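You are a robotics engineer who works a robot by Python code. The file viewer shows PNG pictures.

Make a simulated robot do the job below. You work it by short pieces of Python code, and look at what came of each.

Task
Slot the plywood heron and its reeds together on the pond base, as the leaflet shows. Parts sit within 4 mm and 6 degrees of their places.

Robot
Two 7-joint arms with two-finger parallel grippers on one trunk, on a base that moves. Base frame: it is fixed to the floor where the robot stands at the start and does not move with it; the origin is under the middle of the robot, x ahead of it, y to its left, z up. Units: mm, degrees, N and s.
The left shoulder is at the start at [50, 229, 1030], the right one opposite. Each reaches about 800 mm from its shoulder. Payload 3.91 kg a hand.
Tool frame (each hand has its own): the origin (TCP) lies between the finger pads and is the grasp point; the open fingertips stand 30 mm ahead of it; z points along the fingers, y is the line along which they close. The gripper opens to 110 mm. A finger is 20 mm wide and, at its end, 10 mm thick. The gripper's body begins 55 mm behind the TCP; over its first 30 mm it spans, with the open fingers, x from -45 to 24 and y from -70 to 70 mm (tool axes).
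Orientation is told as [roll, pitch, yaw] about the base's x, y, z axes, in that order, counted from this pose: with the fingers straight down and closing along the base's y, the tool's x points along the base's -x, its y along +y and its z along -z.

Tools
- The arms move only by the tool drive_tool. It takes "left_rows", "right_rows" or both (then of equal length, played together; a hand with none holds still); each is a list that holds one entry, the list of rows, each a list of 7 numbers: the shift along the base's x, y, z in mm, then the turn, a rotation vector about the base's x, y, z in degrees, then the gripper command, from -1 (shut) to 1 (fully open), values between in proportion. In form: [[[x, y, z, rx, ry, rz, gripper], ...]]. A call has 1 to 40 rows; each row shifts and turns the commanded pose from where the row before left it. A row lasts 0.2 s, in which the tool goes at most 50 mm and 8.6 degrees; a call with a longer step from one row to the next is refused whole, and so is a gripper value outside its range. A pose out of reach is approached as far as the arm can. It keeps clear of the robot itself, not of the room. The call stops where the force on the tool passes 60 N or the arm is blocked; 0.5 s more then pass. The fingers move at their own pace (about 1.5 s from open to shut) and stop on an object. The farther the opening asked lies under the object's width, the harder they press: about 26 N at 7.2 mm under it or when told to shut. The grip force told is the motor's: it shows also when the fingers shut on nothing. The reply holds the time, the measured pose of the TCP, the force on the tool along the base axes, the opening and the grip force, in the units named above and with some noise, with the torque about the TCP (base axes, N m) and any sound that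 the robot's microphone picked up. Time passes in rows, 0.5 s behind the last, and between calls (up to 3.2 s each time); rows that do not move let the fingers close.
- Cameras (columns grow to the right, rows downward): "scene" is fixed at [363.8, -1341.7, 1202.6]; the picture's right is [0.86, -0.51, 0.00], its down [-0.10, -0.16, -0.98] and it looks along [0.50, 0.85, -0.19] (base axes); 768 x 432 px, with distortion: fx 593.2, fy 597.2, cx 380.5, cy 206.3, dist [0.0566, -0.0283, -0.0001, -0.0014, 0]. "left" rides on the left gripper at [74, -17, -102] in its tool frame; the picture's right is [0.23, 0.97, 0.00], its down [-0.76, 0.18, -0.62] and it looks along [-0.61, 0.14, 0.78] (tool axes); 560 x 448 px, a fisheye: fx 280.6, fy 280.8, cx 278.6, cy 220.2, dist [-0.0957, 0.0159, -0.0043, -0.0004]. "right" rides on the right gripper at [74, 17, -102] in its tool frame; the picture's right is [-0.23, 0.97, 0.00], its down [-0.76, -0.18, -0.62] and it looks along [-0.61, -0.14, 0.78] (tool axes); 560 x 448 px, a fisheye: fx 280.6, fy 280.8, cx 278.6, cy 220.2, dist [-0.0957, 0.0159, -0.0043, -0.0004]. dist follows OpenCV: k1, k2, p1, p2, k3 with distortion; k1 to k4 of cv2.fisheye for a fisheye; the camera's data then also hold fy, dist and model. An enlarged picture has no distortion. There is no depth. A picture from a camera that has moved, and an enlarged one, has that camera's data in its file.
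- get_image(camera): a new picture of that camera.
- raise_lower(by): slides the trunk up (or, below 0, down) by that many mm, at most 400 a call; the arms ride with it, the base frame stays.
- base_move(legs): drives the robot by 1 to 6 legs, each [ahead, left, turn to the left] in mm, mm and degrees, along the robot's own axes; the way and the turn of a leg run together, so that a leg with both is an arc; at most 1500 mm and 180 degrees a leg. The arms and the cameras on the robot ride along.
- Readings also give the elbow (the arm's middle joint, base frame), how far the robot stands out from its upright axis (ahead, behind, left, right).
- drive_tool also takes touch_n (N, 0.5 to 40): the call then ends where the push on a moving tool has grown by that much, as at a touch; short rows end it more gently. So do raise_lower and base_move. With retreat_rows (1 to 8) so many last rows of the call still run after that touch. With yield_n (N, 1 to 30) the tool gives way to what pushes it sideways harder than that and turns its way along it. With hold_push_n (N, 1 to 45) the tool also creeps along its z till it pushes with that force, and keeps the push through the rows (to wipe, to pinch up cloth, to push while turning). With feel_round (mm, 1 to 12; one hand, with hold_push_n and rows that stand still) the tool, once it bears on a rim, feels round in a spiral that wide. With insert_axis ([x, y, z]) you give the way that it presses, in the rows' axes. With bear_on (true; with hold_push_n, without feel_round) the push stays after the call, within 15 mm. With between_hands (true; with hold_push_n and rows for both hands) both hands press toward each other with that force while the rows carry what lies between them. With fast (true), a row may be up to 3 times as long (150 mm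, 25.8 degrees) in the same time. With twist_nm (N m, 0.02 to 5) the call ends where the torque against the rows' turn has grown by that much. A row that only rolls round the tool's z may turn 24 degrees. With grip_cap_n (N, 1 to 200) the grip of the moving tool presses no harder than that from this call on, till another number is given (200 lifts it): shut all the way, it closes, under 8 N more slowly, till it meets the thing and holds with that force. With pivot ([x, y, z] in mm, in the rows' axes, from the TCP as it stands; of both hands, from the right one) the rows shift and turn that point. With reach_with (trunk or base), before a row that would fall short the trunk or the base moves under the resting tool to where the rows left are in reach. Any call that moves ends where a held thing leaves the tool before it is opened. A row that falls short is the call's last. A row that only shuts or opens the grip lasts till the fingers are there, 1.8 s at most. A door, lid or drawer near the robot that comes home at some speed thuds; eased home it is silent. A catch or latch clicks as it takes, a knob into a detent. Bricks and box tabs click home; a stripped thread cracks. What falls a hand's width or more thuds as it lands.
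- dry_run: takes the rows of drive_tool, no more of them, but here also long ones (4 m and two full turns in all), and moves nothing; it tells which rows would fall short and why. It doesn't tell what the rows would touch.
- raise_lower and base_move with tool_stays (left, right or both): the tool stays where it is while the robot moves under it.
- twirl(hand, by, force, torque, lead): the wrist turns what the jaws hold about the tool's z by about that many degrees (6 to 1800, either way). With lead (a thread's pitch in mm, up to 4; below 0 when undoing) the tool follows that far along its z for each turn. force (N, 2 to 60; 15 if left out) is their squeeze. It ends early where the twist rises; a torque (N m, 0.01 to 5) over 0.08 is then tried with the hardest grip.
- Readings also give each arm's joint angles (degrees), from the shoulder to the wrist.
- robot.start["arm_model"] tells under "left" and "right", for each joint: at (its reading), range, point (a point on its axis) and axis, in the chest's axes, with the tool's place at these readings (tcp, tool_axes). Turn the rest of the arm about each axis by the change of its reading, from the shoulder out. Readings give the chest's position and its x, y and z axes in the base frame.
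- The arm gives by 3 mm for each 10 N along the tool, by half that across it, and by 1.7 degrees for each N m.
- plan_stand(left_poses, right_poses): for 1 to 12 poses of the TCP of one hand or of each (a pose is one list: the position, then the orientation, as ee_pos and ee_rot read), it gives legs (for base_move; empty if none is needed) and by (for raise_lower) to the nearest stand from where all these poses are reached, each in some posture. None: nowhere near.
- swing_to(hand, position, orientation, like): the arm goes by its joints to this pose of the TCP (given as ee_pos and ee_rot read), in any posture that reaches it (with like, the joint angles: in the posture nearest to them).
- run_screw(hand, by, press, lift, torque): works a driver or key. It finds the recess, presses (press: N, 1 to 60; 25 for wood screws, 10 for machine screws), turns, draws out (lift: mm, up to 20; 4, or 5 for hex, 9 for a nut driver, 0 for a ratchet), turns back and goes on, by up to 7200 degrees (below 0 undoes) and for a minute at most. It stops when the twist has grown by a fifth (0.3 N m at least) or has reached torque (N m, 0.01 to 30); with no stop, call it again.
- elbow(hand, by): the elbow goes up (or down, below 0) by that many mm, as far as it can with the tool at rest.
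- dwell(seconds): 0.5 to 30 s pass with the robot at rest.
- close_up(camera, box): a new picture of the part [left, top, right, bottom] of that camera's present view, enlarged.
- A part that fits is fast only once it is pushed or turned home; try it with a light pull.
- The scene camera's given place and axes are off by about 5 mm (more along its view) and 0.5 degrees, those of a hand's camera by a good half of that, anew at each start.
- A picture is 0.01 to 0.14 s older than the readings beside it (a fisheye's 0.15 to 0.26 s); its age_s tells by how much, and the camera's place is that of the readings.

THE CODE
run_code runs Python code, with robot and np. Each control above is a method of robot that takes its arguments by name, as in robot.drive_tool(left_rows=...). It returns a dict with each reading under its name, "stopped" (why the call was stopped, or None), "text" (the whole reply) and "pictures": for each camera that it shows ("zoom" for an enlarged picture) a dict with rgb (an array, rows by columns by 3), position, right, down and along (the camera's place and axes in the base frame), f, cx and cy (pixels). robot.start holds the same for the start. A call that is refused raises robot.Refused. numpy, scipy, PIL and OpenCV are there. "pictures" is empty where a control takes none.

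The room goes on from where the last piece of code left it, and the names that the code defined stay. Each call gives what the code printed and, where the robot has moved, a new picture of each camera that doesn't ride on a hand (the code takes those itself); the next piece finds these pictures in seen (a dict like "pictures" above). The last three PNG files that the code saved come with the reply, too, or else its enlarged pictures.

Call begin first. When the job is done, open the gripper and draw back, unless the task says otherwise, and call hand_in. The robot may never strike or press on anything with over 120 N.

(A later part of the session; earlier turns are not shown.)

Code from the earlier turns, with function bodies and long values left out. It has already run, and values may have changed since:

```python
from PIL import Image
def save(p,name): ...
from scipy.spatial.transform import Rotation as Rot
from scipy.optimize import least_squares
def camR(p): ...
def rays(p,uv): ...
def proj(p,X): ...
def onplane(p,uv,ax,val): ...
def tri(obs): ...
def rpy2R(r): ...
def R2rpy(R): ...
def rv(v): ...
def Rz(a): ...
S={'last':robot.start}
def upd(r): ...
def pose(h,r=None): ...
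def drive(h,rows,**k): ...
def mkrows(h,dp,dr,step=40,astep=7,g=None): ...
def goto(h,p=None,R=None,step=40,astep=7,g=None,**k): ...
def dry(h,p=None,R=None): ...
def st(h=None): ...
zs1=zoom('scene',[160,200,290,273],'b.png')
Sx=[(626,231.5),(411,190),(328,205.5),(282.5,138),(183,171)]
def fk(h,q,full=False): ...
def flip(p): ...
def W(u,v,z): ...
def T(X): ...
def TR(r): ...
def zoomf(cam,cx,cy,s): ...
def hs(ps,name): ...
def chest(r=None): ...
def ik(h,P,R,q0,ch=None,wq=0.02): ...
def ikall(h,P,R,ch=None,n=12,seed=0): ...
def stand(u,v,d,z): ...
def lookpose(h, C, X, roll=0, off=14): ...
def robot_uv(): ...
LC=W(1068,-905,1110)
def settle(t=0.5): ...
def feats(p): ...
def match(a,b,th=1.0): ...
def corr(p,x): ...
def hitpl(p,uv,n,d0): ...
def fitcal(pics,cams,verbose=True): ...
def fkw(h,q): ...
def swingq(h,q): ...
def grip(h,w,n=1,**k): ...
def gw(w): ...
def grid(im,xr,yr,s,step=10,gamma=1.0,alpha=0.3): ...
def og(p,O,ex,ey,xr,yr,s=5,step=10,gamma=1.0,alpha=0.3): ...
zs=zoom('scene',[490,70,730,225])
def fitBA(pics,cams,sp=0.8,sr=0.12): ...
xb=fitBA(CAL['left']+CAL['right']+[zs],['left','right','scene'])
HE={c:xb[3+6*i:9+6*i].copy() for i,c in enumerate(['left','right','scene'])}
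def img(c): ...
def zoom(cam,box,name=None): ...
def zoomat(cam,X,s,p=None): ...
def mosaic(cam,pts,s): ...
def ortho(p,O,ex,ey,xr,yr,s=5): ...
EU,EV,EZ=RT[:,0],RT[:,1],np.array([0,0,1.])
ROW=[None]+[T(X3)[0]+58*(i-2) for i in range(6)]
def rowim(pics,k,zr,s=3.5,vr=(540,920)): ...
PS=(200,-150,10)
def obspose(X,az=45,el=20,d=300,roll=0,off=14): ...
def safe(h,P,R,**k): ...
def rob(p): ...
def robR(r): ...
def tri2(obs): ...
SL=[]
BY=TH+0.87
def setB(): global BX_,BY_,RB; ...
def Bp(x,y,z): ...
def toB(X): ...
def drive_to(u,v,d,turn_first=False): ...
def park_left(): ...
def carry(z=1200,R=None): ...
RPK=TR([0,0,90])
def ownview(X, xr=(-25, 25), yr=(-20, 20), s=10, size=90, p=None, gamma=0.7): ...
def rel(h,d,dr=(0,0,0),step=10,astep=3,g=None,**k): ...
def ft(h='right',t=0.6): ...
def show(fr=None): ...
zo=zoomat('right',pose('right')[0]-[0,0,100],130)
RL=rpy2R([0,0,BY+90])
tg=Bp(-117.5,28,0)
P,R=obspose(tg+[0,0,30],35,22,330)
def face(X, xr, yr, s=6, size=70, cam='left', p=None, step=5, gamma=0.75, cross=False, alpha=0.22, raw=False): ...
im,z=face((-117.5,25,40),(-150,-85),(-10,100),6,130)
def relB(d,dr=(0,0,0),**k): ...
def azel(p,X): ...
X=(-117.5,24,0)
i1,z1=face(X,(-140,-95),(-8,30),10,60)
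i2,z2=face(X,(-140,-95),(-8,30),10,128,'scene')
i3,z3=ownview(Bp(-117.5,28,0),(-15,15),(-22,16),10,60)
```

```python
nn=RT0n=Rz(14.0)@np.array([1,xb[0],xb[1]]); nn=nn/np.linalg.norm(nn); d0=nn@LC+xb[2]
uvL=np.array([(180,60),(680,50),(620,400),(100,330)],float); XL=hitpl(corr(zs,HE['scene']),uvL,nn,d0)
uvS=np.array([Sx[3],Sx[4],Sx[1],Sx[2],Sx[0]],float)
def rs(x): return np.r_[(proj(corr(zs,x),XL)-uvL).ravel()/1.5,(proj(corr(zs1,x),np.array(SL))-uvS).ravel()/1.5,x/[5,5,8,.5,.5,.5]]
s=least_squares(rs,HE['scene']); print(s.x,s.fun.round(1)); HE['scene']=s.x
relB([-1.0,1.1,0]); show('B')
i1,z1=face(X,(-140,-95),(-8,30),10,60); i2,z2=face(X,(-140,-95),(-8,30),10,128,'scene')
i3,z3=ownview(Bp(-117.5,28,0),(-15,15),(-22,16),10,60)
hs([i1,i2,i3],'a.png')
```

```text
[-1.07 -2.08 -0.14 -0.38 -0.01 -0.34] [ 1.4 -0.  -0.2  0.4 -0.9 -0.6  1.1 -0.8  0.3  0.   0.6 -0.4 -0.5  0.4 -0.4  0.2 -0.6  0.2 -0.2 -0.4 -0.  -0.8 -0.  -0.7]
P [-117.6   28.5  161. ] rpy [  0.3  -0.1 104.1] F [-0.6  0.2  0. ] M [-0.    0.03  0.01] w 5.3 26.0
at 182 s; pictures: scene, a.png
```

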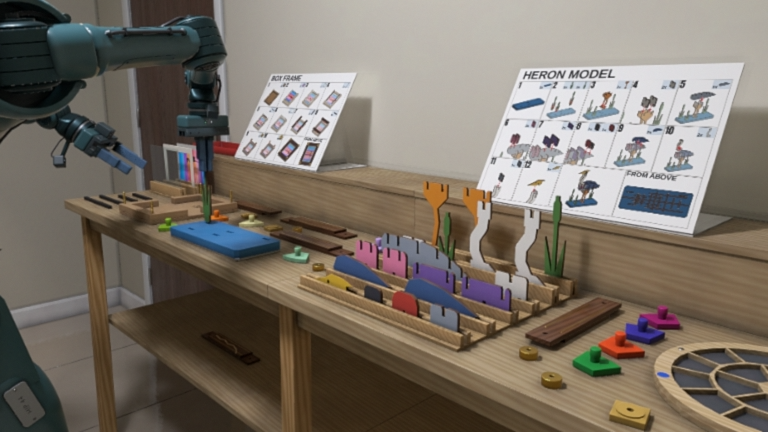

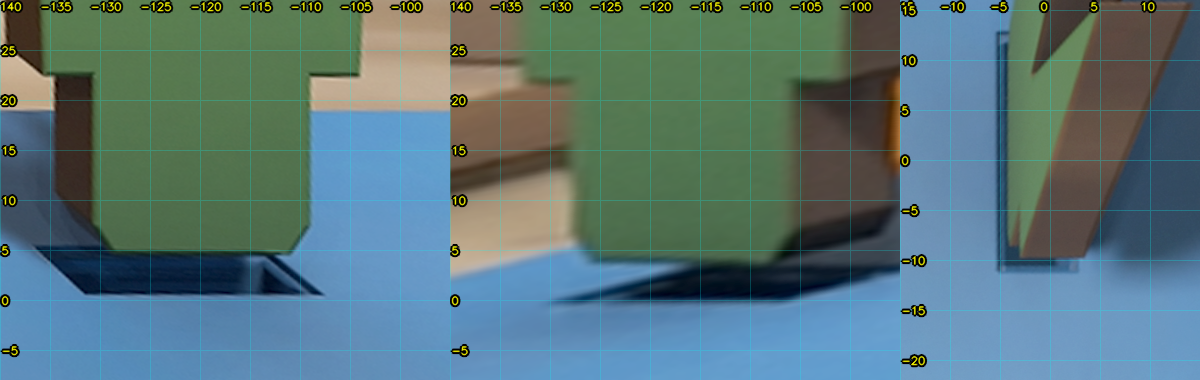

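```python
r=relB([0,0.2,-26],step=1,touch_n=4); print(r['text'][:60], r['right_ft_force']); show('B')
print([l for l in r['text'].split('\n') if 'sound' in l.lower() or 'heard' in l.lower()])
i1,z1=face(X,(-140,-95),(-8,30),10,60); i2,z2=face(X,(-140,-95),(-8,30),10,128,'scene')
hs([i1,i2],'a.png')
```

```text
STOP: stopped in row 7 (right hand): the force on the tool changed by as much as was asked; the commanded pose now lies on the row's line, as far along as the tool got
time: 184.2
left_ee_pos: [560.8, 191.6, 1029.3]
left_ee_rot: [0.8, -0.3, 0.9]
P [-116.2   30.   155.7] rpy [  0.3   0.  104.1] F [0.2 1.4 0.3] M [ 0.01 -0.    0.02] w 5.3 25.8
[]
at 185 s; pictures: scene, a.png
```

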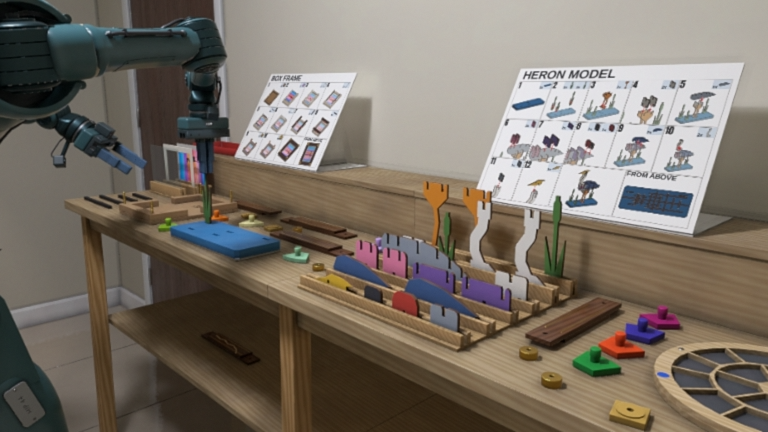

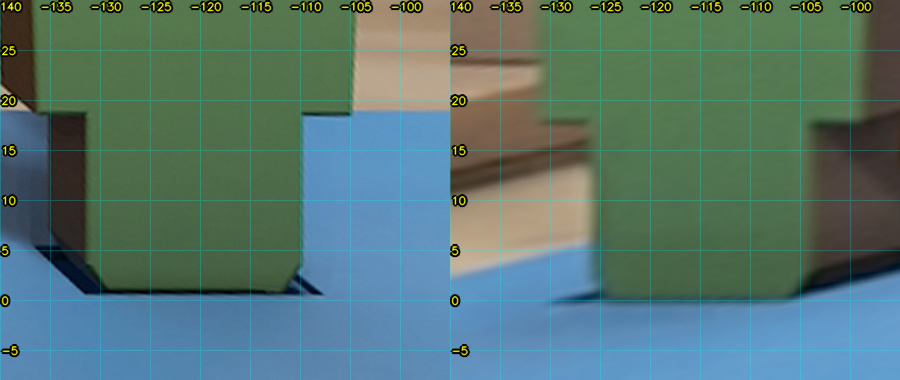

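```python
def sounds(r): return [l for l in r['text'].split('\n') if any(w in l.lower() for w in ('sound','heard','click','thud','crack'))]
relB([0,-0.5,0]); show('B')
i0,_=face(X,(-140,-95),(-8,30),10,60); j0,_=face(X,(-140,-95),(-8,30),10,128,'scene')
r=relB([0,0,-20],step=1,touch_n=8); print(r['right_ft_force'],sounds(r)); show('B')
i1,z1=face(X,(-140,-95),(-8,30),10,60); i2,z2=face(X,(-140,-95),(-8,30),10,128,'scene')
Image.fromarray(np.vstack([np.hstack([i0,j0]),np.hstack([i1,i2])])).save('a.png')
```

```text
P [-116.8   29.4  155.8] rpy [  0.3  -0.1 104.1] F [-1.1  0.1  0.9] M [-0.02  0.    0.  ] w 5.3 26.0
[0.0, -0.7, 5.4] []
P [-117.9   29.4  138.9] rpy [  0.2  -0.1 104. ] F [ 0.6 -0.8  5.9] M [-0.06 -0.04  0.02] w 5.3 25.8
at 191 s; pictures: scene, a.png
```

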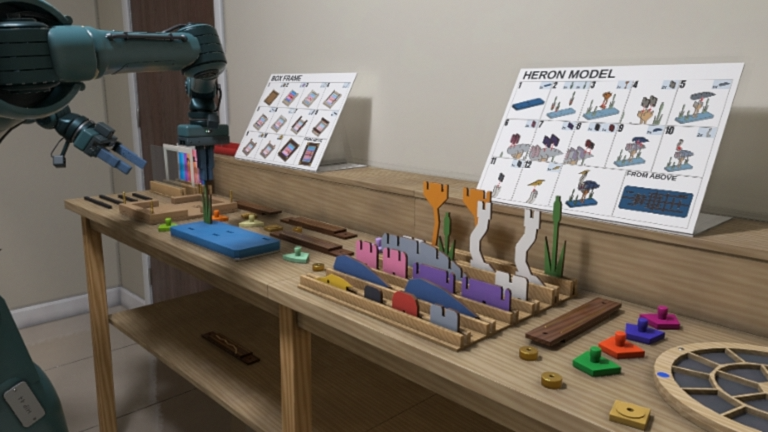

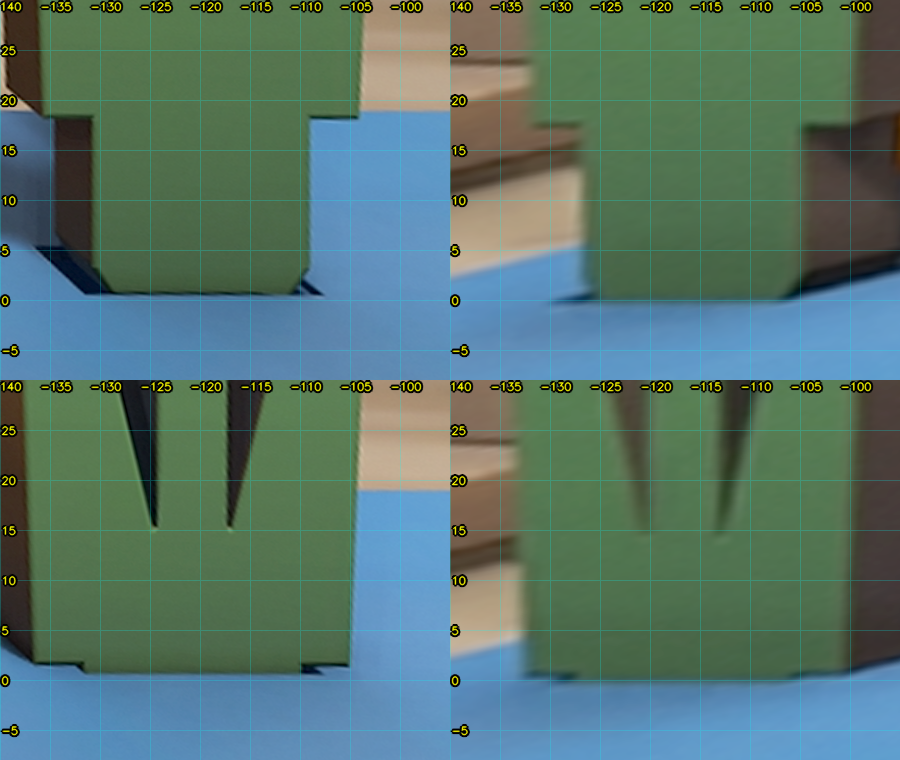

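```python
for i in range(4):
    r=relB([0,0,-1],step=0.5); print(sounds(r),end=' '); F=show('B')
    if F[2]>14: break
i1,z1=face(X,(-140,-95),(-8,30),10,60)
for i in range(8):
    r=relB([0,0,1],step=0.5); F=show('B')
    if F[2]<-1.5: break
i2,z1=face(X,(-140,-95),(-8,30),10,60)
hs([i1,i2],'a.png')
```

```text
[] P [-117.8   29.9  138.9] rpy [  0.3  -0.2 104. ] F [ 0.2 -0.3  6.7] M [-0.06 -0.03  0.02] w 5.3 26.0
[] P [-118.    29.5  138.9] rpy [  0.2  -0.1 104. ] F [ 0.3 -0.9 10.4] M [-0.06 -0.07  0.  ] w 5.3 26.1
[] P [-118.    29.6  138.9] rpy [  0.2  -0.1 104. ] F [ 1.9 -0.9 11.4] M [-0.08 -0.12  0.  ] w 5.3 26.2
[] P [-118.1   29.7  138.9] rpy [  0.2  -0.1 104. ] F [ 1.6 -0.2 13.1] M [-0.04 -0.09  0.03] w 5.3 26.6
P [-118.1   29.7  138.9] rpy [  0.2  -0.1 104. ] F [ 1.2 -0.8 10.6] M [-0.06 -0.1   0.01] w 5.3 26.2
P [-117.8   29.2  138.9] rpy [  0.   -0.2 104. ] F [-0.  -0.2  9.3] M [ 0.   -0.03  0.03] w 5.3 26.3
P [-117.8   29.8  138.9] rpy [  0.2  -0.3 104. ] F [-0.   0.3  8. ] M [-0.01 -0.02  0.02] w 5.3 26.1
P [-118.    29.6  138.9] rpy [  0.2  -0.2 104. ] F [ 0.8 -0.4  5.9] M [0.   0.02 0.01] w 5.3 25.8
P [-117.8   29.1  138.9] rpy [ -0.   -0.2 104.1] F [-1.3  0.1  3. ] M [0.07 0.03 0.04] w 5.3 26.6
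P [-118.    29.2  138.9] rpy [  0.1  -0.1 104. ] F [-0.2 -0.6  1.6] M [0.07 0.01 0.  ] w 5.3 26.2
P [-118.    29.2  138.9] rpy [  0.1  -0.1 104. ] F [-0.   0.3  2.2] M [0.05 0.05 0.  ] w 5.3 26.0
P [-117.9   29.3  139. ] rpy [  0.2  -0.2 103.9] F [ 0.1 -0.1  0.3] M [ 0.    0.05 -0.01] w 5.3 25.4
at 204 s; pictures: scene, a.png
```

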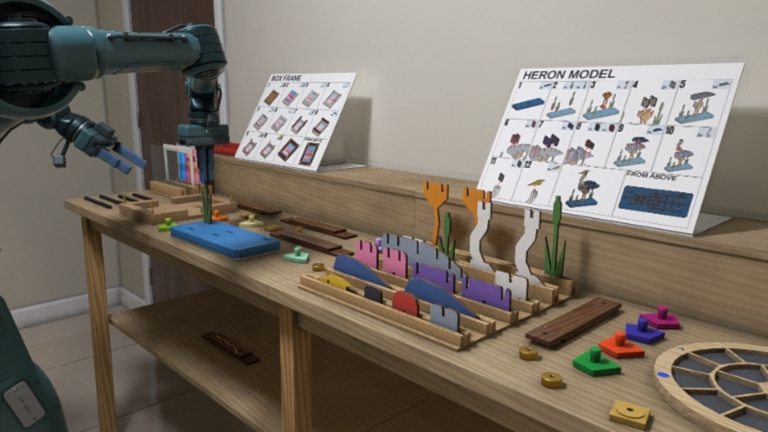

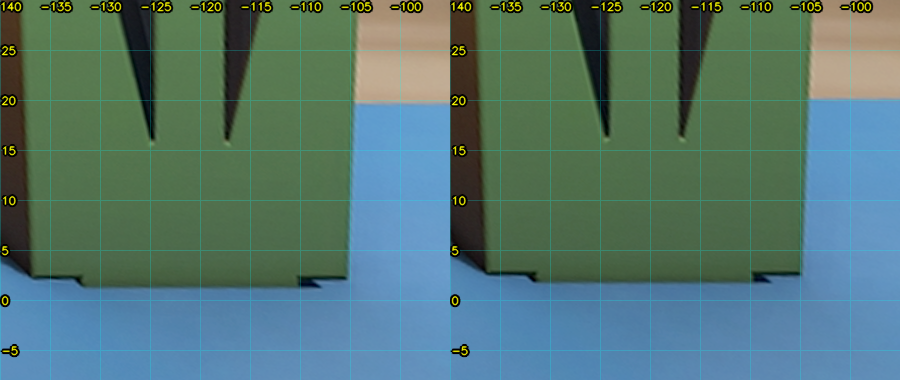

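```python
for i in range(5):
    r=relB([0,0,0.7],step=0.35); F=show('B')
    if F[2]<-3: break
i2,z1=face(X,(-140,-95),(-8,30),10,60); hs([i2],'a.png')
```

```text
P [-117.7   29.3  139.9] rpy [  0.2  -0.2 104. ] F [ 0.6  1.1 -0.3] M [ 0.    0.02 -0.03] w 5.3 25.9
P [-117.7   29.3  139.8] rpy [  0.2  -0.2 103.9] F [-1.5  0.6  0. ] M [0.02 0.04 0.03] w 5.3 25.9
P [-115.8   29.9  141.2] rpy [  0.3  -0.2 104. ] F [-0.6  0.5  0.9] M [-0.06  0.09 -0.03] w 5.3 26.1
P [-117.6   30.9  142.3] rpy [  0.3  -0.2 103.9] F [-0.3  0.3  0.2] M [-0.06 -0.    0.  ] w 5.3 26.0
P [-117.6   30.9  142.3] rpy [  0.2  -0.2 104. ] F [ 0.   0.4 -0.3] M [-0.05  0.01  0.01] w 5.3 25.6
at 210 s; pictures: scene, a.png
```

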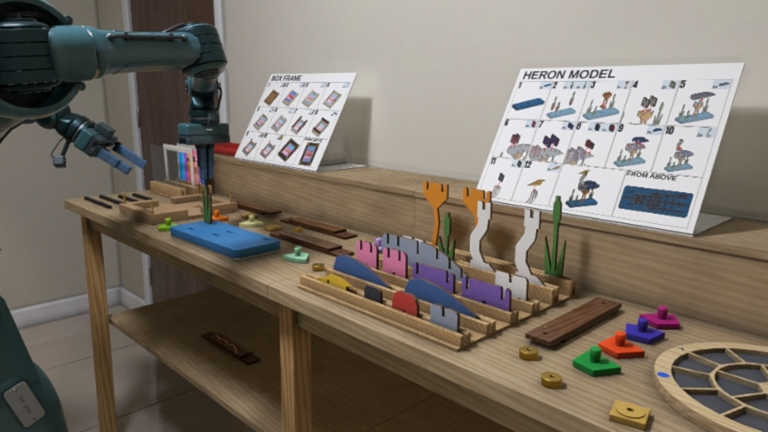

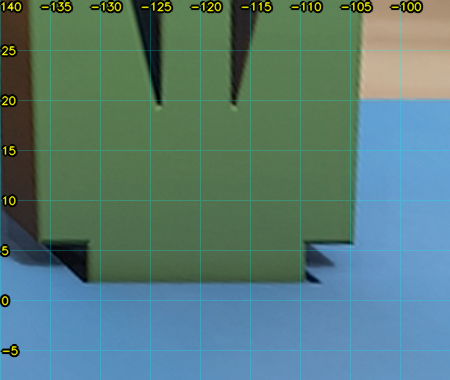

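```python
r=relB([0,0,-7],step=1); F=show('B')
for i in range(8):
    r=relB([0,0,-1.5],step=0.5); print(sounds(r),end=' '); F=show('B')
    if F[2]>22: break
i1,z1=face(X,(-140,-95),(-8,30),10,60)
for i in range(14):
    r=relB([0,0,2 if F[2]>4 else 1],step=0.5); F=ft()[0]
    if F[2]<0.7: break
show('B'); relB([0,0,1.5],step=0.5); show('B')
i2,z1=face(X,(-140,-95),(-8,30),10,60); hs([i1,i2],'a.png')
```

```text
P [-116.4   28.3  138. ] rpy [  0.2  -0.2 103.9] F [ 0.5 -0.2  6. ] M [-0.03  0.01 -0.04] w 5.3 25.9
[] P [-116.4   28.4  138. ] rpy [  0.1  -0.2 103.9] F [ 1.4 -0.8  9.5] M [-0.1  -0.02  0.  ] w 5.3 26.0
[] P [-116.5   28.4  138. ] rpy [  0.1  -0.2 103.9] F [ 1.8 -1.  10.5] M [-0.06 -0.   -0.01] w 5.3 26.5
[] P [-118.6   30.3  138.6] rpy [  0.2  -0.1 103.9] F [ 1.4 -1.  15.3] M [-0.12 -0.12  0.02] w 5.3 26.4
[] P [-118.5   30.1  138.6] rpy [  0.1  -0.2 103.9] F [ 1.9 -0.2 16.5] M [-0.11 -0.11  0.01] w 5.3 26.1
[] P [-118.5   30.1  138.5] rpy [  0.1  -0.2 103.9] F [ 1.5 -1.  17.6] M [-0.13 -0.09  0.02] w 5.3 26.0
[] P [-118.8   30.   138.4] rpy [  0.1  -0.3 104. ] F [ 1.2 -0.6 22.2] M [-0.15 -0.02  0.02] w 5.3 26.3
P [-116.2   28.9  138.6] rpy [  0.1  -0.4 104. ] F [-1.9  0.8 -0.8] M [0.04 0.2  0.01] w 5.3 25.9
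P [-117.4   29.4  140.4] rpy [  0.2  -0.2 104. ] F [-1.5  0.3 -0.4] M [0.01 0.09 0.04] w 5.3 26.1
at 232 s; pictures: scene, a.png
```

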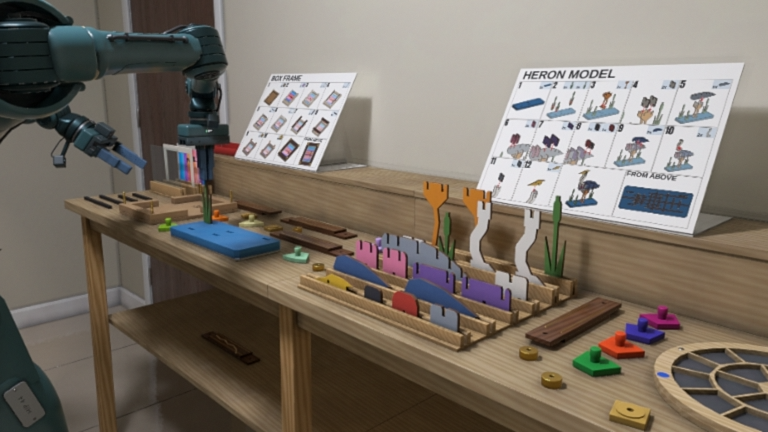

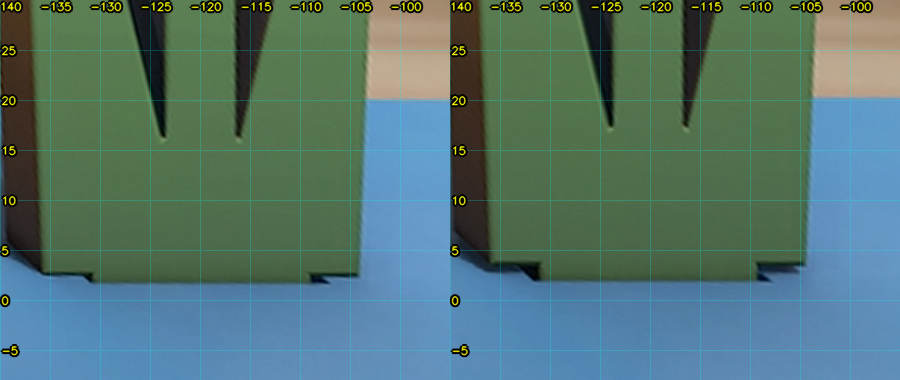

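```python
relB([0,0,-2.5],step=0.5); show('B')
grip('right',14); grip('right',30); show('B')
r=relB([0,0,60],step=10,touch_n=3); relB([0,0,90],step=30)
i1,z1=face((-117.5,25,80),(-150,-85),(-10,170),4,170,step=10); hs([i1],'b.png')
def to_rack(k,v,zc=1200):
    park_left(); 
    P,_=pose('right')
    if P[2]<zc-1: safe('right',[P[0],P[1],zc],None)
    carry(zc)
    if k>=5: drive_to(295,v+230,30)
    elif k>=3: drive_to(240,v+200,20)
    else: drive_to(170,v+150,10)
def hover(k,v,ztop,w=30,R=None,clear=16,zc=None):
    R=RPK if R is None else R
    P,_=pose('right')
    safe('right',W(ROW[k],v,P[2]),R,g=gw(w))
    tg=W(ROW[k],v,ztop+30+clear)
    safe('right',tg,R,step=25); settle(0.5)
    P,Rc=pose('right'); dr=np.degrees(Rot.from_matrix(R@Rc.T).as_rotvec())
    rel('right',[0,0,0],dr); show()
    im,z=ownview(W(ROW[k],v,ztop),(-25,25),(-30,30),8,110); print('TCP rel',(T(pose('right')[0])-[ROW[k],v,0]).round(1))
    return im
to_rack(6,-869.7); im=hover(6,-869.2,1024); hs([im],'a.png')
```

```text
P [-117.7   29.1  139.2] rpy [  0.2  -0.1 104.1] F [ 0.5 -0.6  1. ] M [-0.06  0.1   0.  ] w 5.3 25.6
P [-117.1   29.9  136.4] rpy [  0.2  -0.1 104. ] F [-0.9 -0.1 -0.1] M [ 0.02  0.01 -0.03] w 30.4 0.0
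P [ 962.9 -869.5 1069.9] rpy [  0.    0.1 103.4] F [-0.6 -0.1  0.7] M [0.01 0.02 0.  ] w 30.4 0.0
TCP rel [   0.6   -0.3 1069.9]
at 255 s; pictures: scene, b.png, a.png
```

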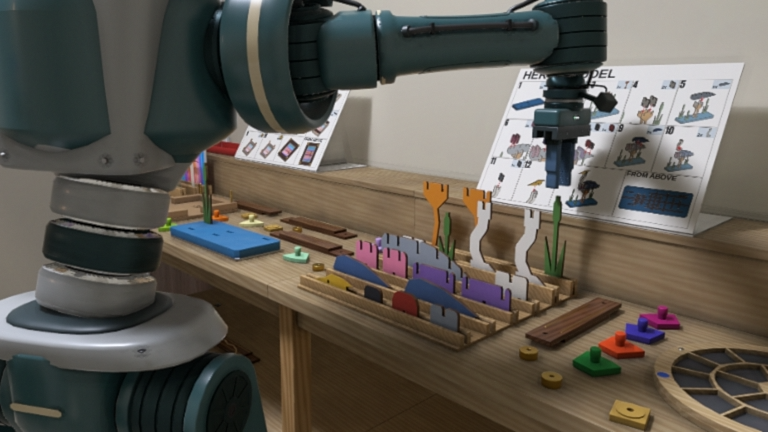

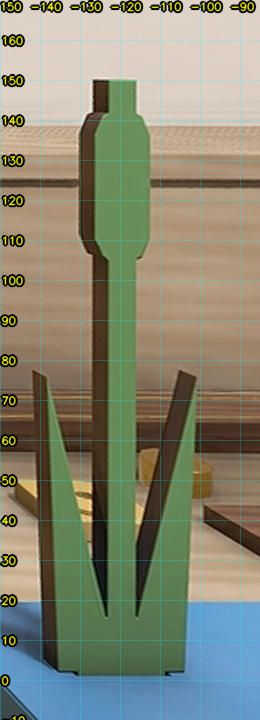

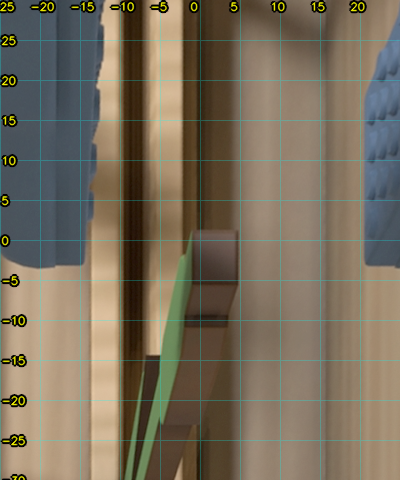

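```python
def grab(du,dv,dz,lift):
    if abs(du)+abs(dv)>0: rel('right',W(du,dv,0))
    r=rel('right',[0,0,dz],step=5,touch_n=4)
    if r['stopped']: raise RuntimeError('touch on the way down')
    grip('right',12); grip('right',0); F=show()
    assert 3<S['last']['right_grip_width']<7
    P,R=pose('right'); S['grabP']=T(P)
    r=rel('right',[0,0,35],step=3,touch_n=6)
    if r['stopped']: show(); raise RuntimeError('stuck')
    rel('right',[0,0,lift-35],step=25); show()
def to_pond(R=None):
    P,_=pose('right'); carry(P[2],R); drive_to(*PS,turn_first=True)
def over(x,y,z,R,zc=None):
    P,_=pose('right'); zc=zc or P[2]-874
    safe('right',Bp(x,y,zc),R,step=30)
    safe('right',Bp(x,y,z+12),R,step=20); settle(0.5)
    P,Rc=pose('right'); dr=np.degrees(Rot.from_matrix(R@Rc.T).as_rotvec())
    rel('right',Bp(x,y,z+12)-P,dr); r=relB([0,0,-12],step=3,touch_n=3); show('B')
def observe(X,az=35,el=22,d=330):
    P,R=obspose(Bp(*X),az,el,d); safe('left',P,R); settle(0.8)
grab(1.3,-1.8,-58,205)
to_pond(); over(111.7,42.2,161,RL)
observe((111.7,42,25),50,22,360)
def three(X,yc,xr,zr=(-8,30),size=55):
    i1,z1=face(X,xr,zr,10,size); i2,z2=face(X,xr,zr,10,128,'scene'); print(azel(z1,X),azel(z2,X))
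    h=i1.shape[0]//10
    i3,z3=ownview(Bp(X[0],yc,X[2]),(-15,15),(-22,h-22),10,60)
    hs([i1,i2,i3],'a.png')
three((111.7,38.2,0),42.2,(90,135))
```

```text
P [ 963.7 -870.  1011.9] rpy [ -0.1   0.1 103.4] F [-0.6 -0.4  0.9] M [ 0.01  0.01 -0.03] w 5.5 26.0
P [ 964.5 -871.1 1216.6] rpy [ -0.1   0.1 103.4] F [ 0.   0.5 -1.1] M [ 0.01 -0.02 -0.01] w 5.5 26.1
P [111.8  42.6 162.5] rpy [ -0.1  -0.1 104.4] F [ 1. -1.  0.] M [-0.01 -0.01  0.  ] w 5.5 26.4
[-1.24 -1.    0.77] [ 1.52 -1.    0.46]
at 282 s; pictures: scene, a.png
```

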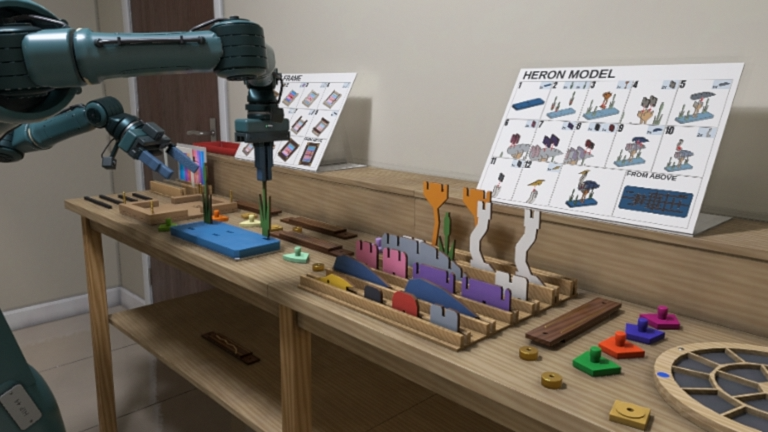

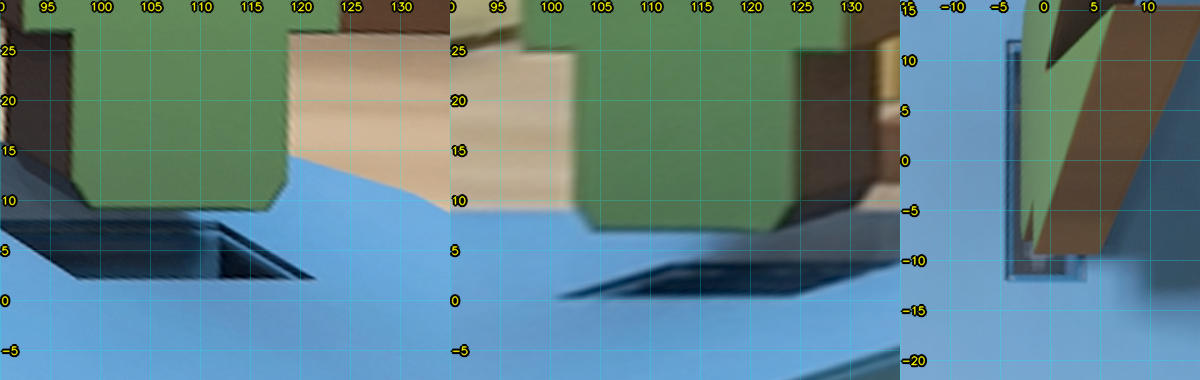

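```python
def insert(d,n=7,lat=(0,0),step=1.0):
    z0=pose('right')[0][2]
    if np.any(lat): relB([lat[0],lat[1],0])
    r=relB([0,0,-d],step=step,touch_n=n); print('sank',round(z0-pose('right')[0][2],1),sounds(r)); return show('B')
insert(29,lat=(0.4,0))
three((111.7,38.2,0),42.2,(90,135))
```

```text
STOP: stopped in row 29 (right hand): the force on the tool changed by as much as was asked; the commanded pose now lies on the row's line, as far along as the tool got
sank 23.8 []
P [112.5  42.5 138.8] rpy [ -0.3   0.1 104.4] F [ 0.4 -0.1  1.1] M [-0.01  0.01  0.03] w 5.5 26.1
[-1.24 -1.    0.77] [ 1.52 -1.    0.46]
at 290 s; pictures: scene, a.png
```

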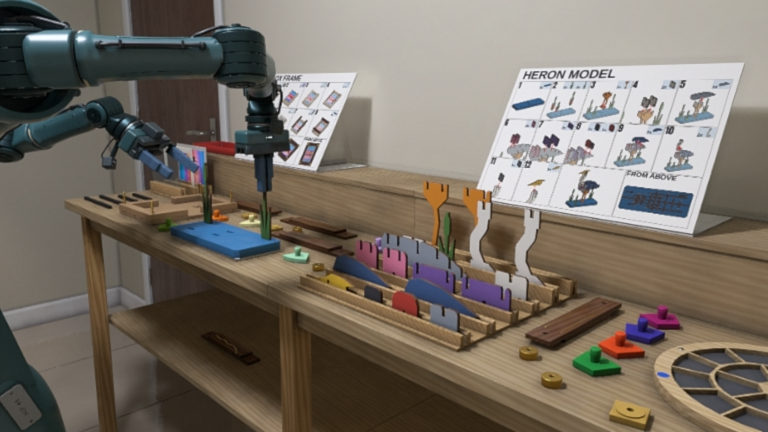

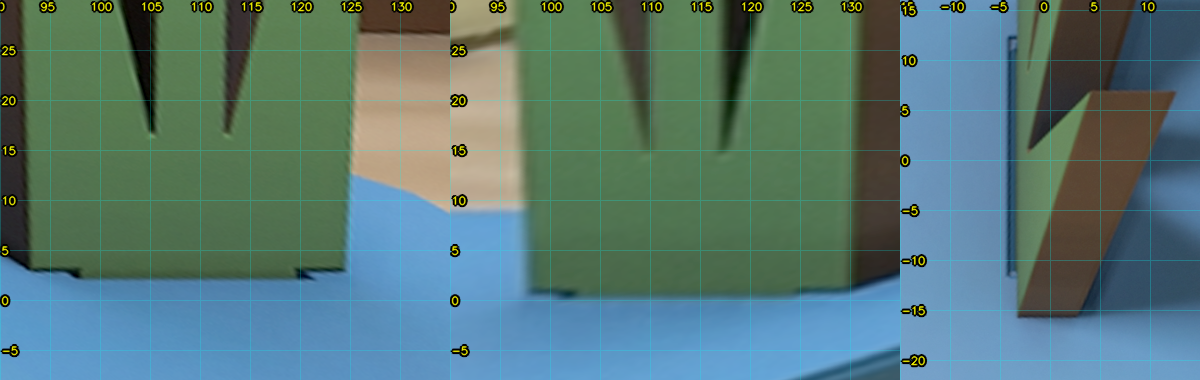

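```python
def release(w=30,up=60,more=90):
    grip('right',min(w,11)); 
    if w>11: grip('right',w)
    show('B')
    r=relB([0,0,up],step=5,touch_n=3)
    if r['stopped']: raise RuntimeError('touch on the way up')
    if more: relB([0,0,more],step=30)
def hover(k,v,ztop,w=30,R=None,clear=16,yr=(-30,30),s=8,size=110):
    R=RPK if R is None else R
    P,_=pose('right')
    safe('right',W(ROW[k],v,P[2]),R,g=gw(w))
    tg=W(ROW[k],v,ztop+30+clear)
    safe('right',tg,R,step=25); settle(0.5)
    P,Rc=pose('right'); dr=np.degrees(Rot.from_matrix(R@Rc.T).as_rotvec())
    rel('right',[0,0,0],dr); show()
    P,_=pose('right')
    im,z=ownview(np.array([P[0],P[1],ztop]),(-25,25),yr,s,size)
    return im
release()
ROW[5]=904; to_rack(5,-678); im=hover(5,-678,974); hs([im],'a.png')
```

```text
P [112.   43.6 138.4] rpy [ -0.3   0.1 104.4] F [-0.8  0.5 -0.8] M [-0.01  0.    0.03] w 30.7 0.1
P [ 902.3 -679.  1022.1] rpy [ -0.1   0.1 103.4] F [-0.2 -0.1 -0.3] M [ 0.04 -0.02  0.02] w 30.7 0.0
at 309 s; pictures: scene, a.png
```

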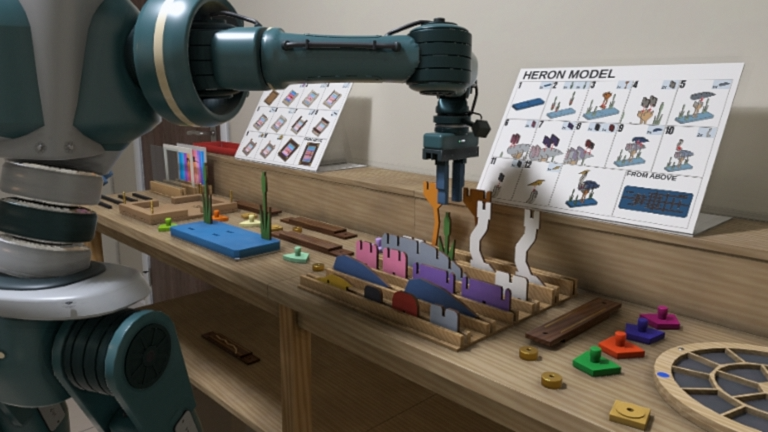

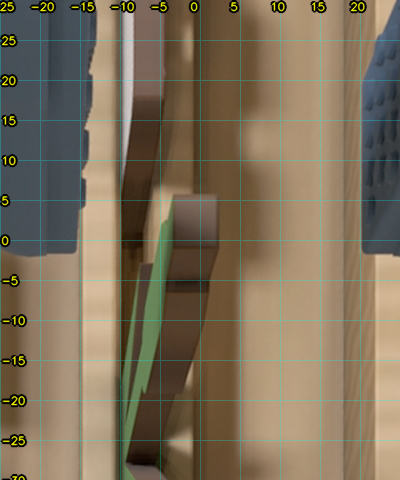

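```python
grab(-0.6,2.4,-45,205)
to_pond(); over(-91.7,-29.7,126,RL)
observe((-91.7,-30,25),35,22,330)
three((-91.7,-33.7,0),-29.7,(-115,-70))
```

```text
P [ 903.4 -676.9  975.9] rpy [ -0.   -0.2 103.4] F [0.6 0.1 0.6] M [ 0.01 -0.13  0.01] w 5.3 26.0
P [ 904.5 -678.4 1184.7] rpy [  0.3  -0.2 103.3] F [ 0.9 -0.   0.1] M [-0.03 -0.03 -0.02] w 5.3 25.6
P [-93.  -30.5 124.9] rpy [  0.   -0.1 104.5] F [0.2 0.8 0.1] M [-0.06 -0.02 -0.01] w 5.3 25.6
[-0.72 -1.    0.6 ] [ 2.   -1.    0.51]
at 335 s; pictures: scene, a.png
```

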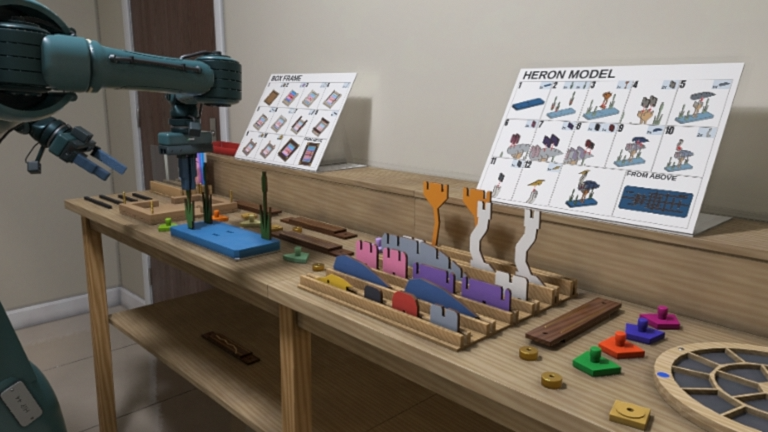

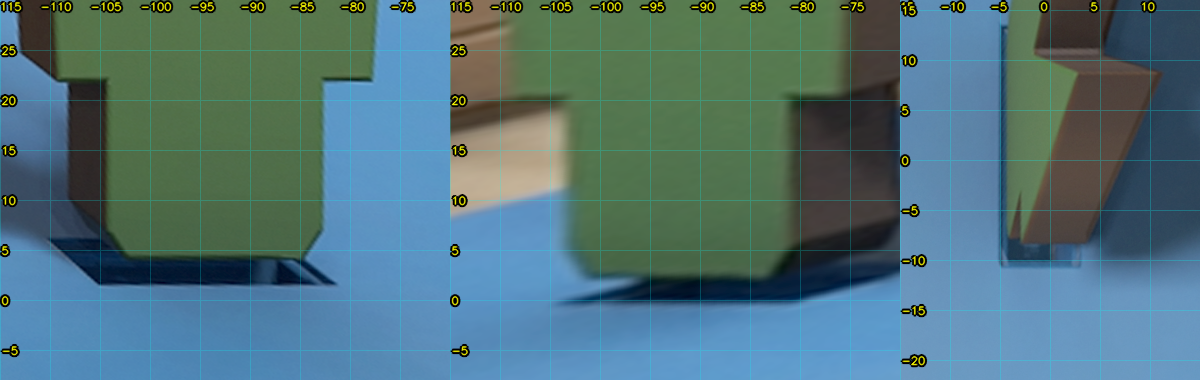

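```python
insert(25,lat=(0.1,0.5))
three((-91.7,-33.7,0),-29.7,(-115,-70))
```

```text
STOP: stopped in row 25 (right hand): the force on the tool changed by as much as was asked; the commanded pose now lies on the row's line, as far along as the tool got
sank 19.5 []
P [-91.4 -29.1 105.4] rpy [  0.   -0.1 104.5] F [ 0.7 -1.   1. ] M [-0.02  0.   -0.03] w 5.3 26.3
[-0.72 -1.    0.6 ] [ 2.   -1.    0.51]
at 341 s; pictures: scene, a.png
```

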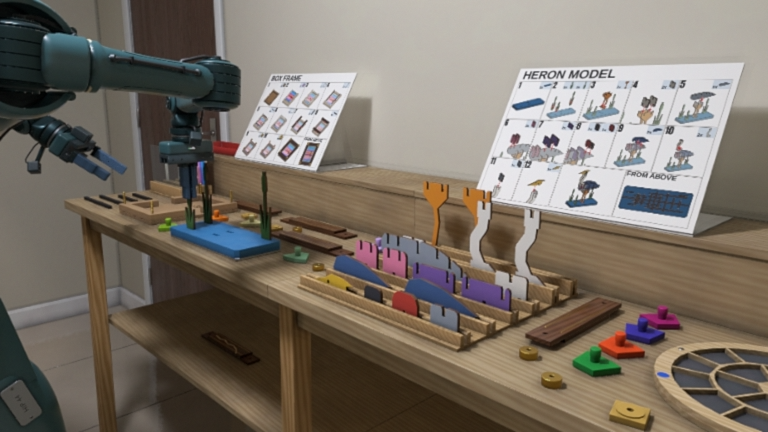

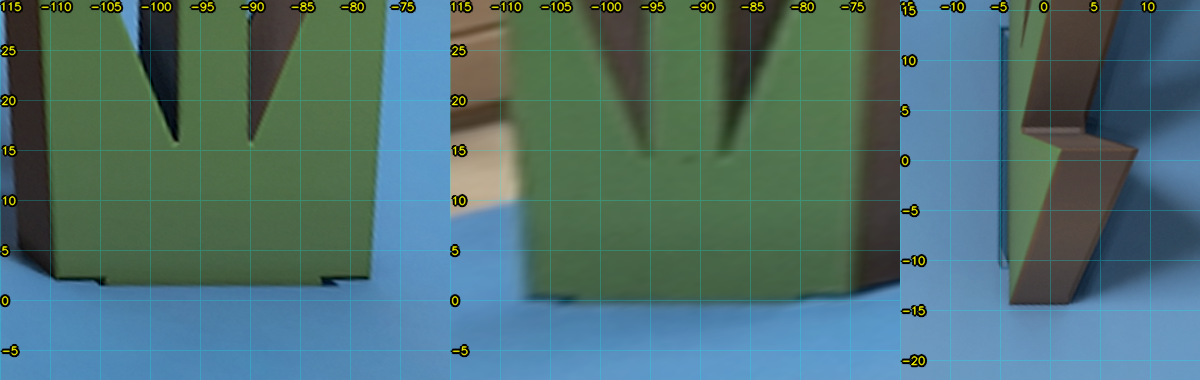

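```python
release(24)
ROW[6]=963; to_rack(6,-700.5); im=hover(6,-700.5,1014,yr=(-40,40),size=130); hs([im],'a.png')
```

```text
P [-91.4 -29.1 105.5] rpy [  0.   -0.1 104.5] F [-0.   0.3 -0.4] M [ 0.04 -0.02  0.04] w 24.5 0.0
P [ 961.7 -699.7 1060.4] rpy [ -0.    0.3 103.5] F [-0.2 -1.  -1.1] M [-0.02  0.04 -0.02] w 30.4 0.2
at 360 s; pictures: scene, a.png
```

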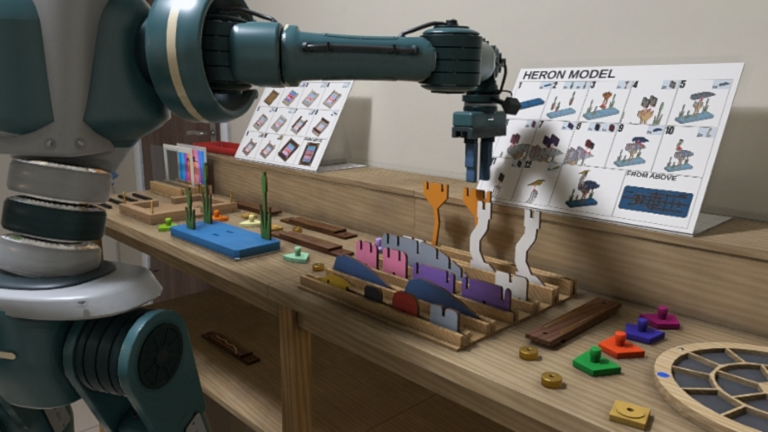

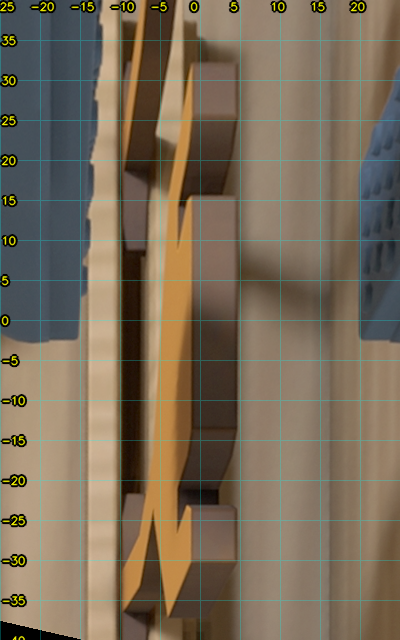

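```python
grab(1.7,1.1,-51,205)
to_pond(); over(0,18,160,RL)
observe((0,18,40),38,22,350)
three((0,14,0),18,(-28,28),(-8,40),65)
```

```text
P [ 963.3 -698.2 1009.8] rpy [ -0.    0.3 103.5] F [ 0.5 -0.  -0.3] M [ 0.04 -0.01 -0.03] w 5.7 26.3
P [ 963.  -699.8 1214. ] rpy [ -0.    0.3 103.5] F [0.9 0.2 0. ] M [ 0.01 -0.01 -0.02] w 5.7 25.8
P [  2.4  18.6 160.8] rpy [ -0.2  -0.2 104. ] F [0.8 0.3 0.3] M [ 0.    0.01 -0.01] w 5.7 25.6
[-0.81 -1.    0.68] [ 1.73 -1.    0.48]
at 387 s; pictures: scene, a.png
```

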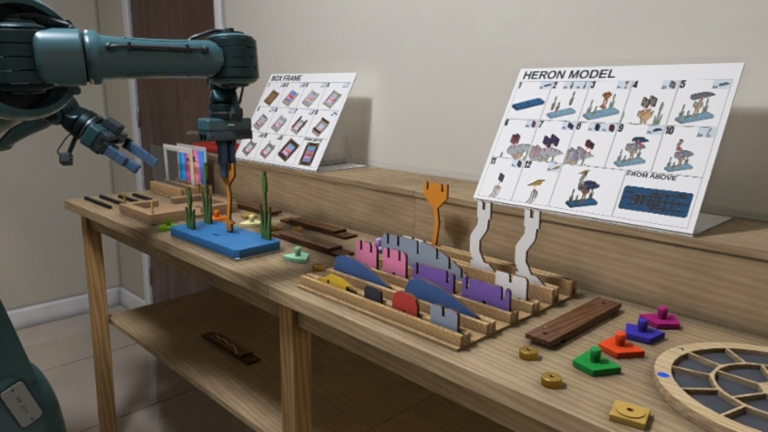

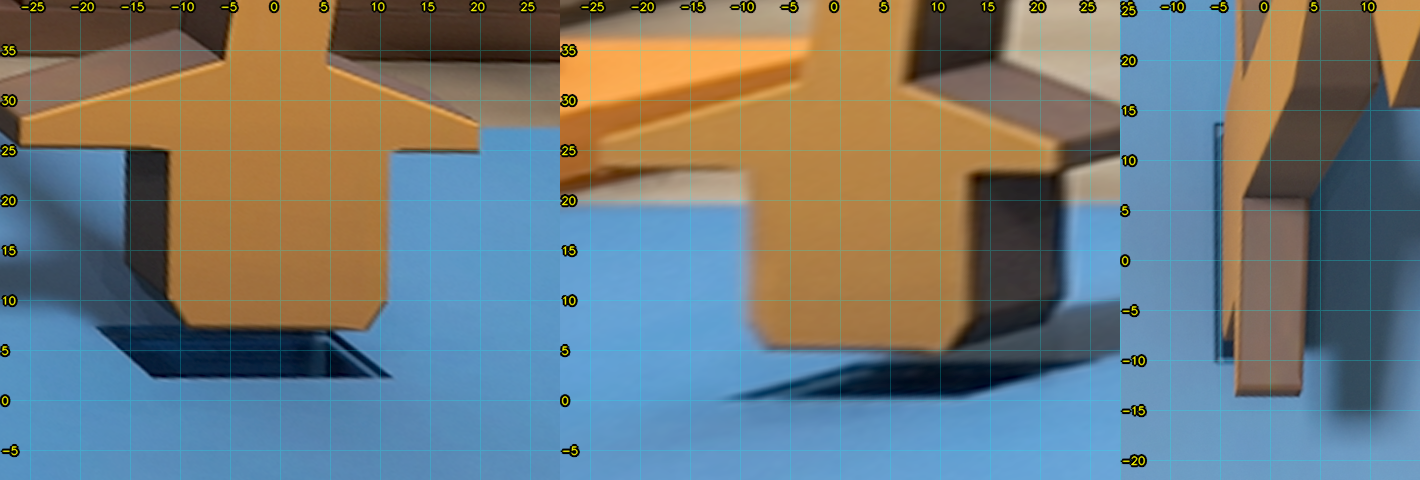

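```python
def adjust(d,dr=(0,0,0),piv=(0,0,0)):
    # d: shift of the pivot, dr: turn about it; piv from the TCP (B axes)
    piv=np.array(piv,float); dt=np.array(d,float)+piv-rv(dr)@piv
    relB(dt,dr,step=2,astep=1); show('B')
adjust((-1.05,0.45,-2),(0,-0.7,0),(0,0,-155))
three((0,14,0),18,(-28,28),(-8,40),65)
```

```text
P [  0.1  18.1 159.6] rpy [ -0.1   0.6 104. ] F [ 0.1 -0.4 -0.7] M [-0.02  0.    0.01] w 5.7 25.8
[-0.81 -1.    0.68] [ 1.73 -1.    0.48]
at 388 s; pictures: scene, a.png
```

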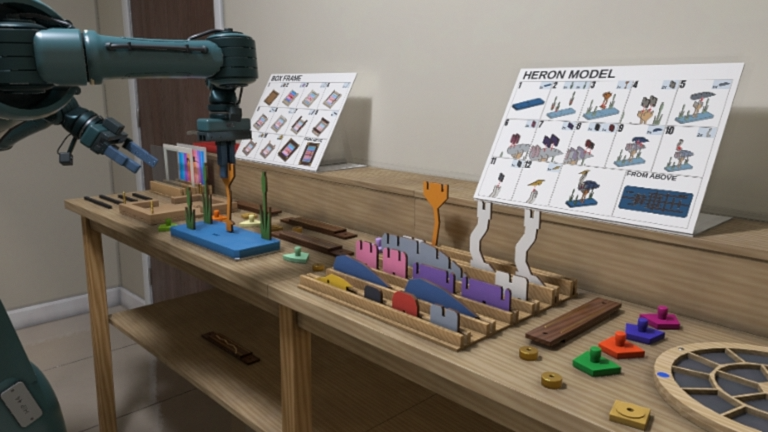

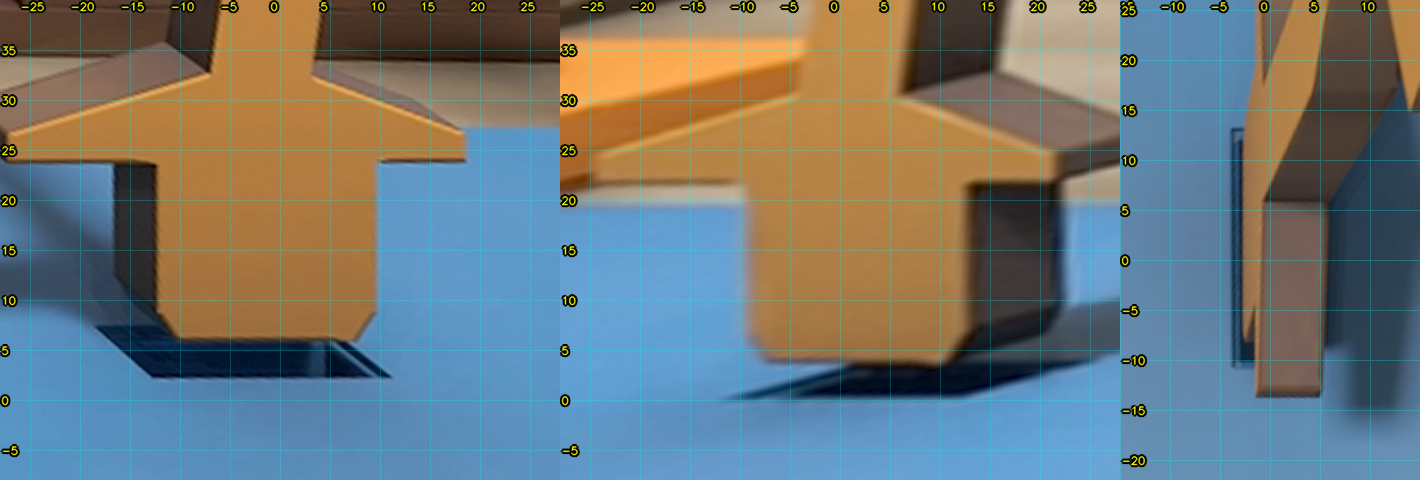

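```python
insert(26,lat=(0,0))
three((0,14,0),18,(-28,28),(-8,25),65)
```

```text
STOP: stopped in row 26 (right hand): the force on the tool changed by as much as was asked; the commanded pose now lies on the row's line, as far along as the tool got
sank 21.7 []
P [ -1.7  17.7 138. ] rpy [ -0.1   0.5 104. ] F [-0.6  0.1  0.6] M [-0.   -0.02  0.  ] w 5.7 25.8
[-0.81 -1.    0.68] [ 1.73 -1.    0.48]
at 394 s; pictures: scene, a.png
```

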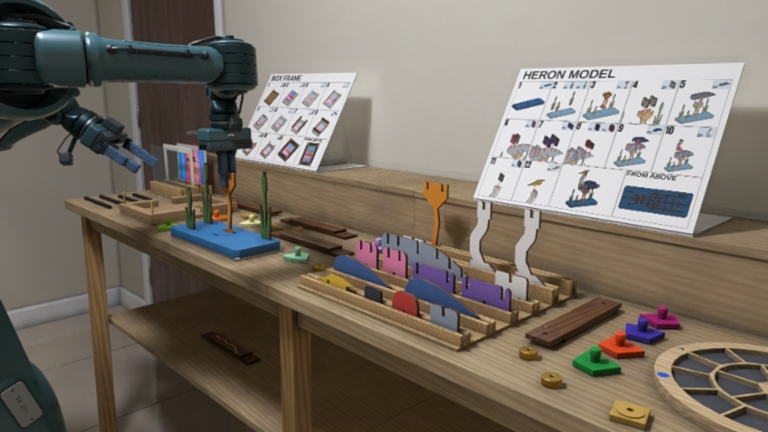

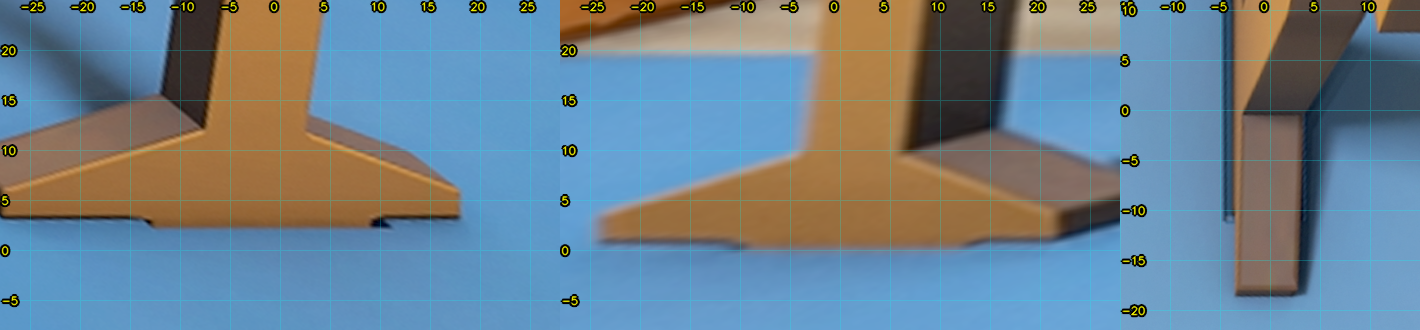

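```python
release(24)
to_rack(6,-597.5); im=hover(6,-597.5,1014,yr=(-40,40),size=130); hs([im],'a.png')
```

```text
P [ -1.9  17.6 137.9] rpy [ -0.1   0.6 104. ] F [-0.3 -0.8  0.2] M [ 0.   -0.02  0.  ] w 24.6 0.0
P [ 962.4 -597.4 1060.8] rpy [ -0.3  -0.2 103.2] F [-0.4 -0.4  0. ] M [0.   0.02 0.01] w 30.4 0.1
at 412 s; pictures: scene, a.png
```

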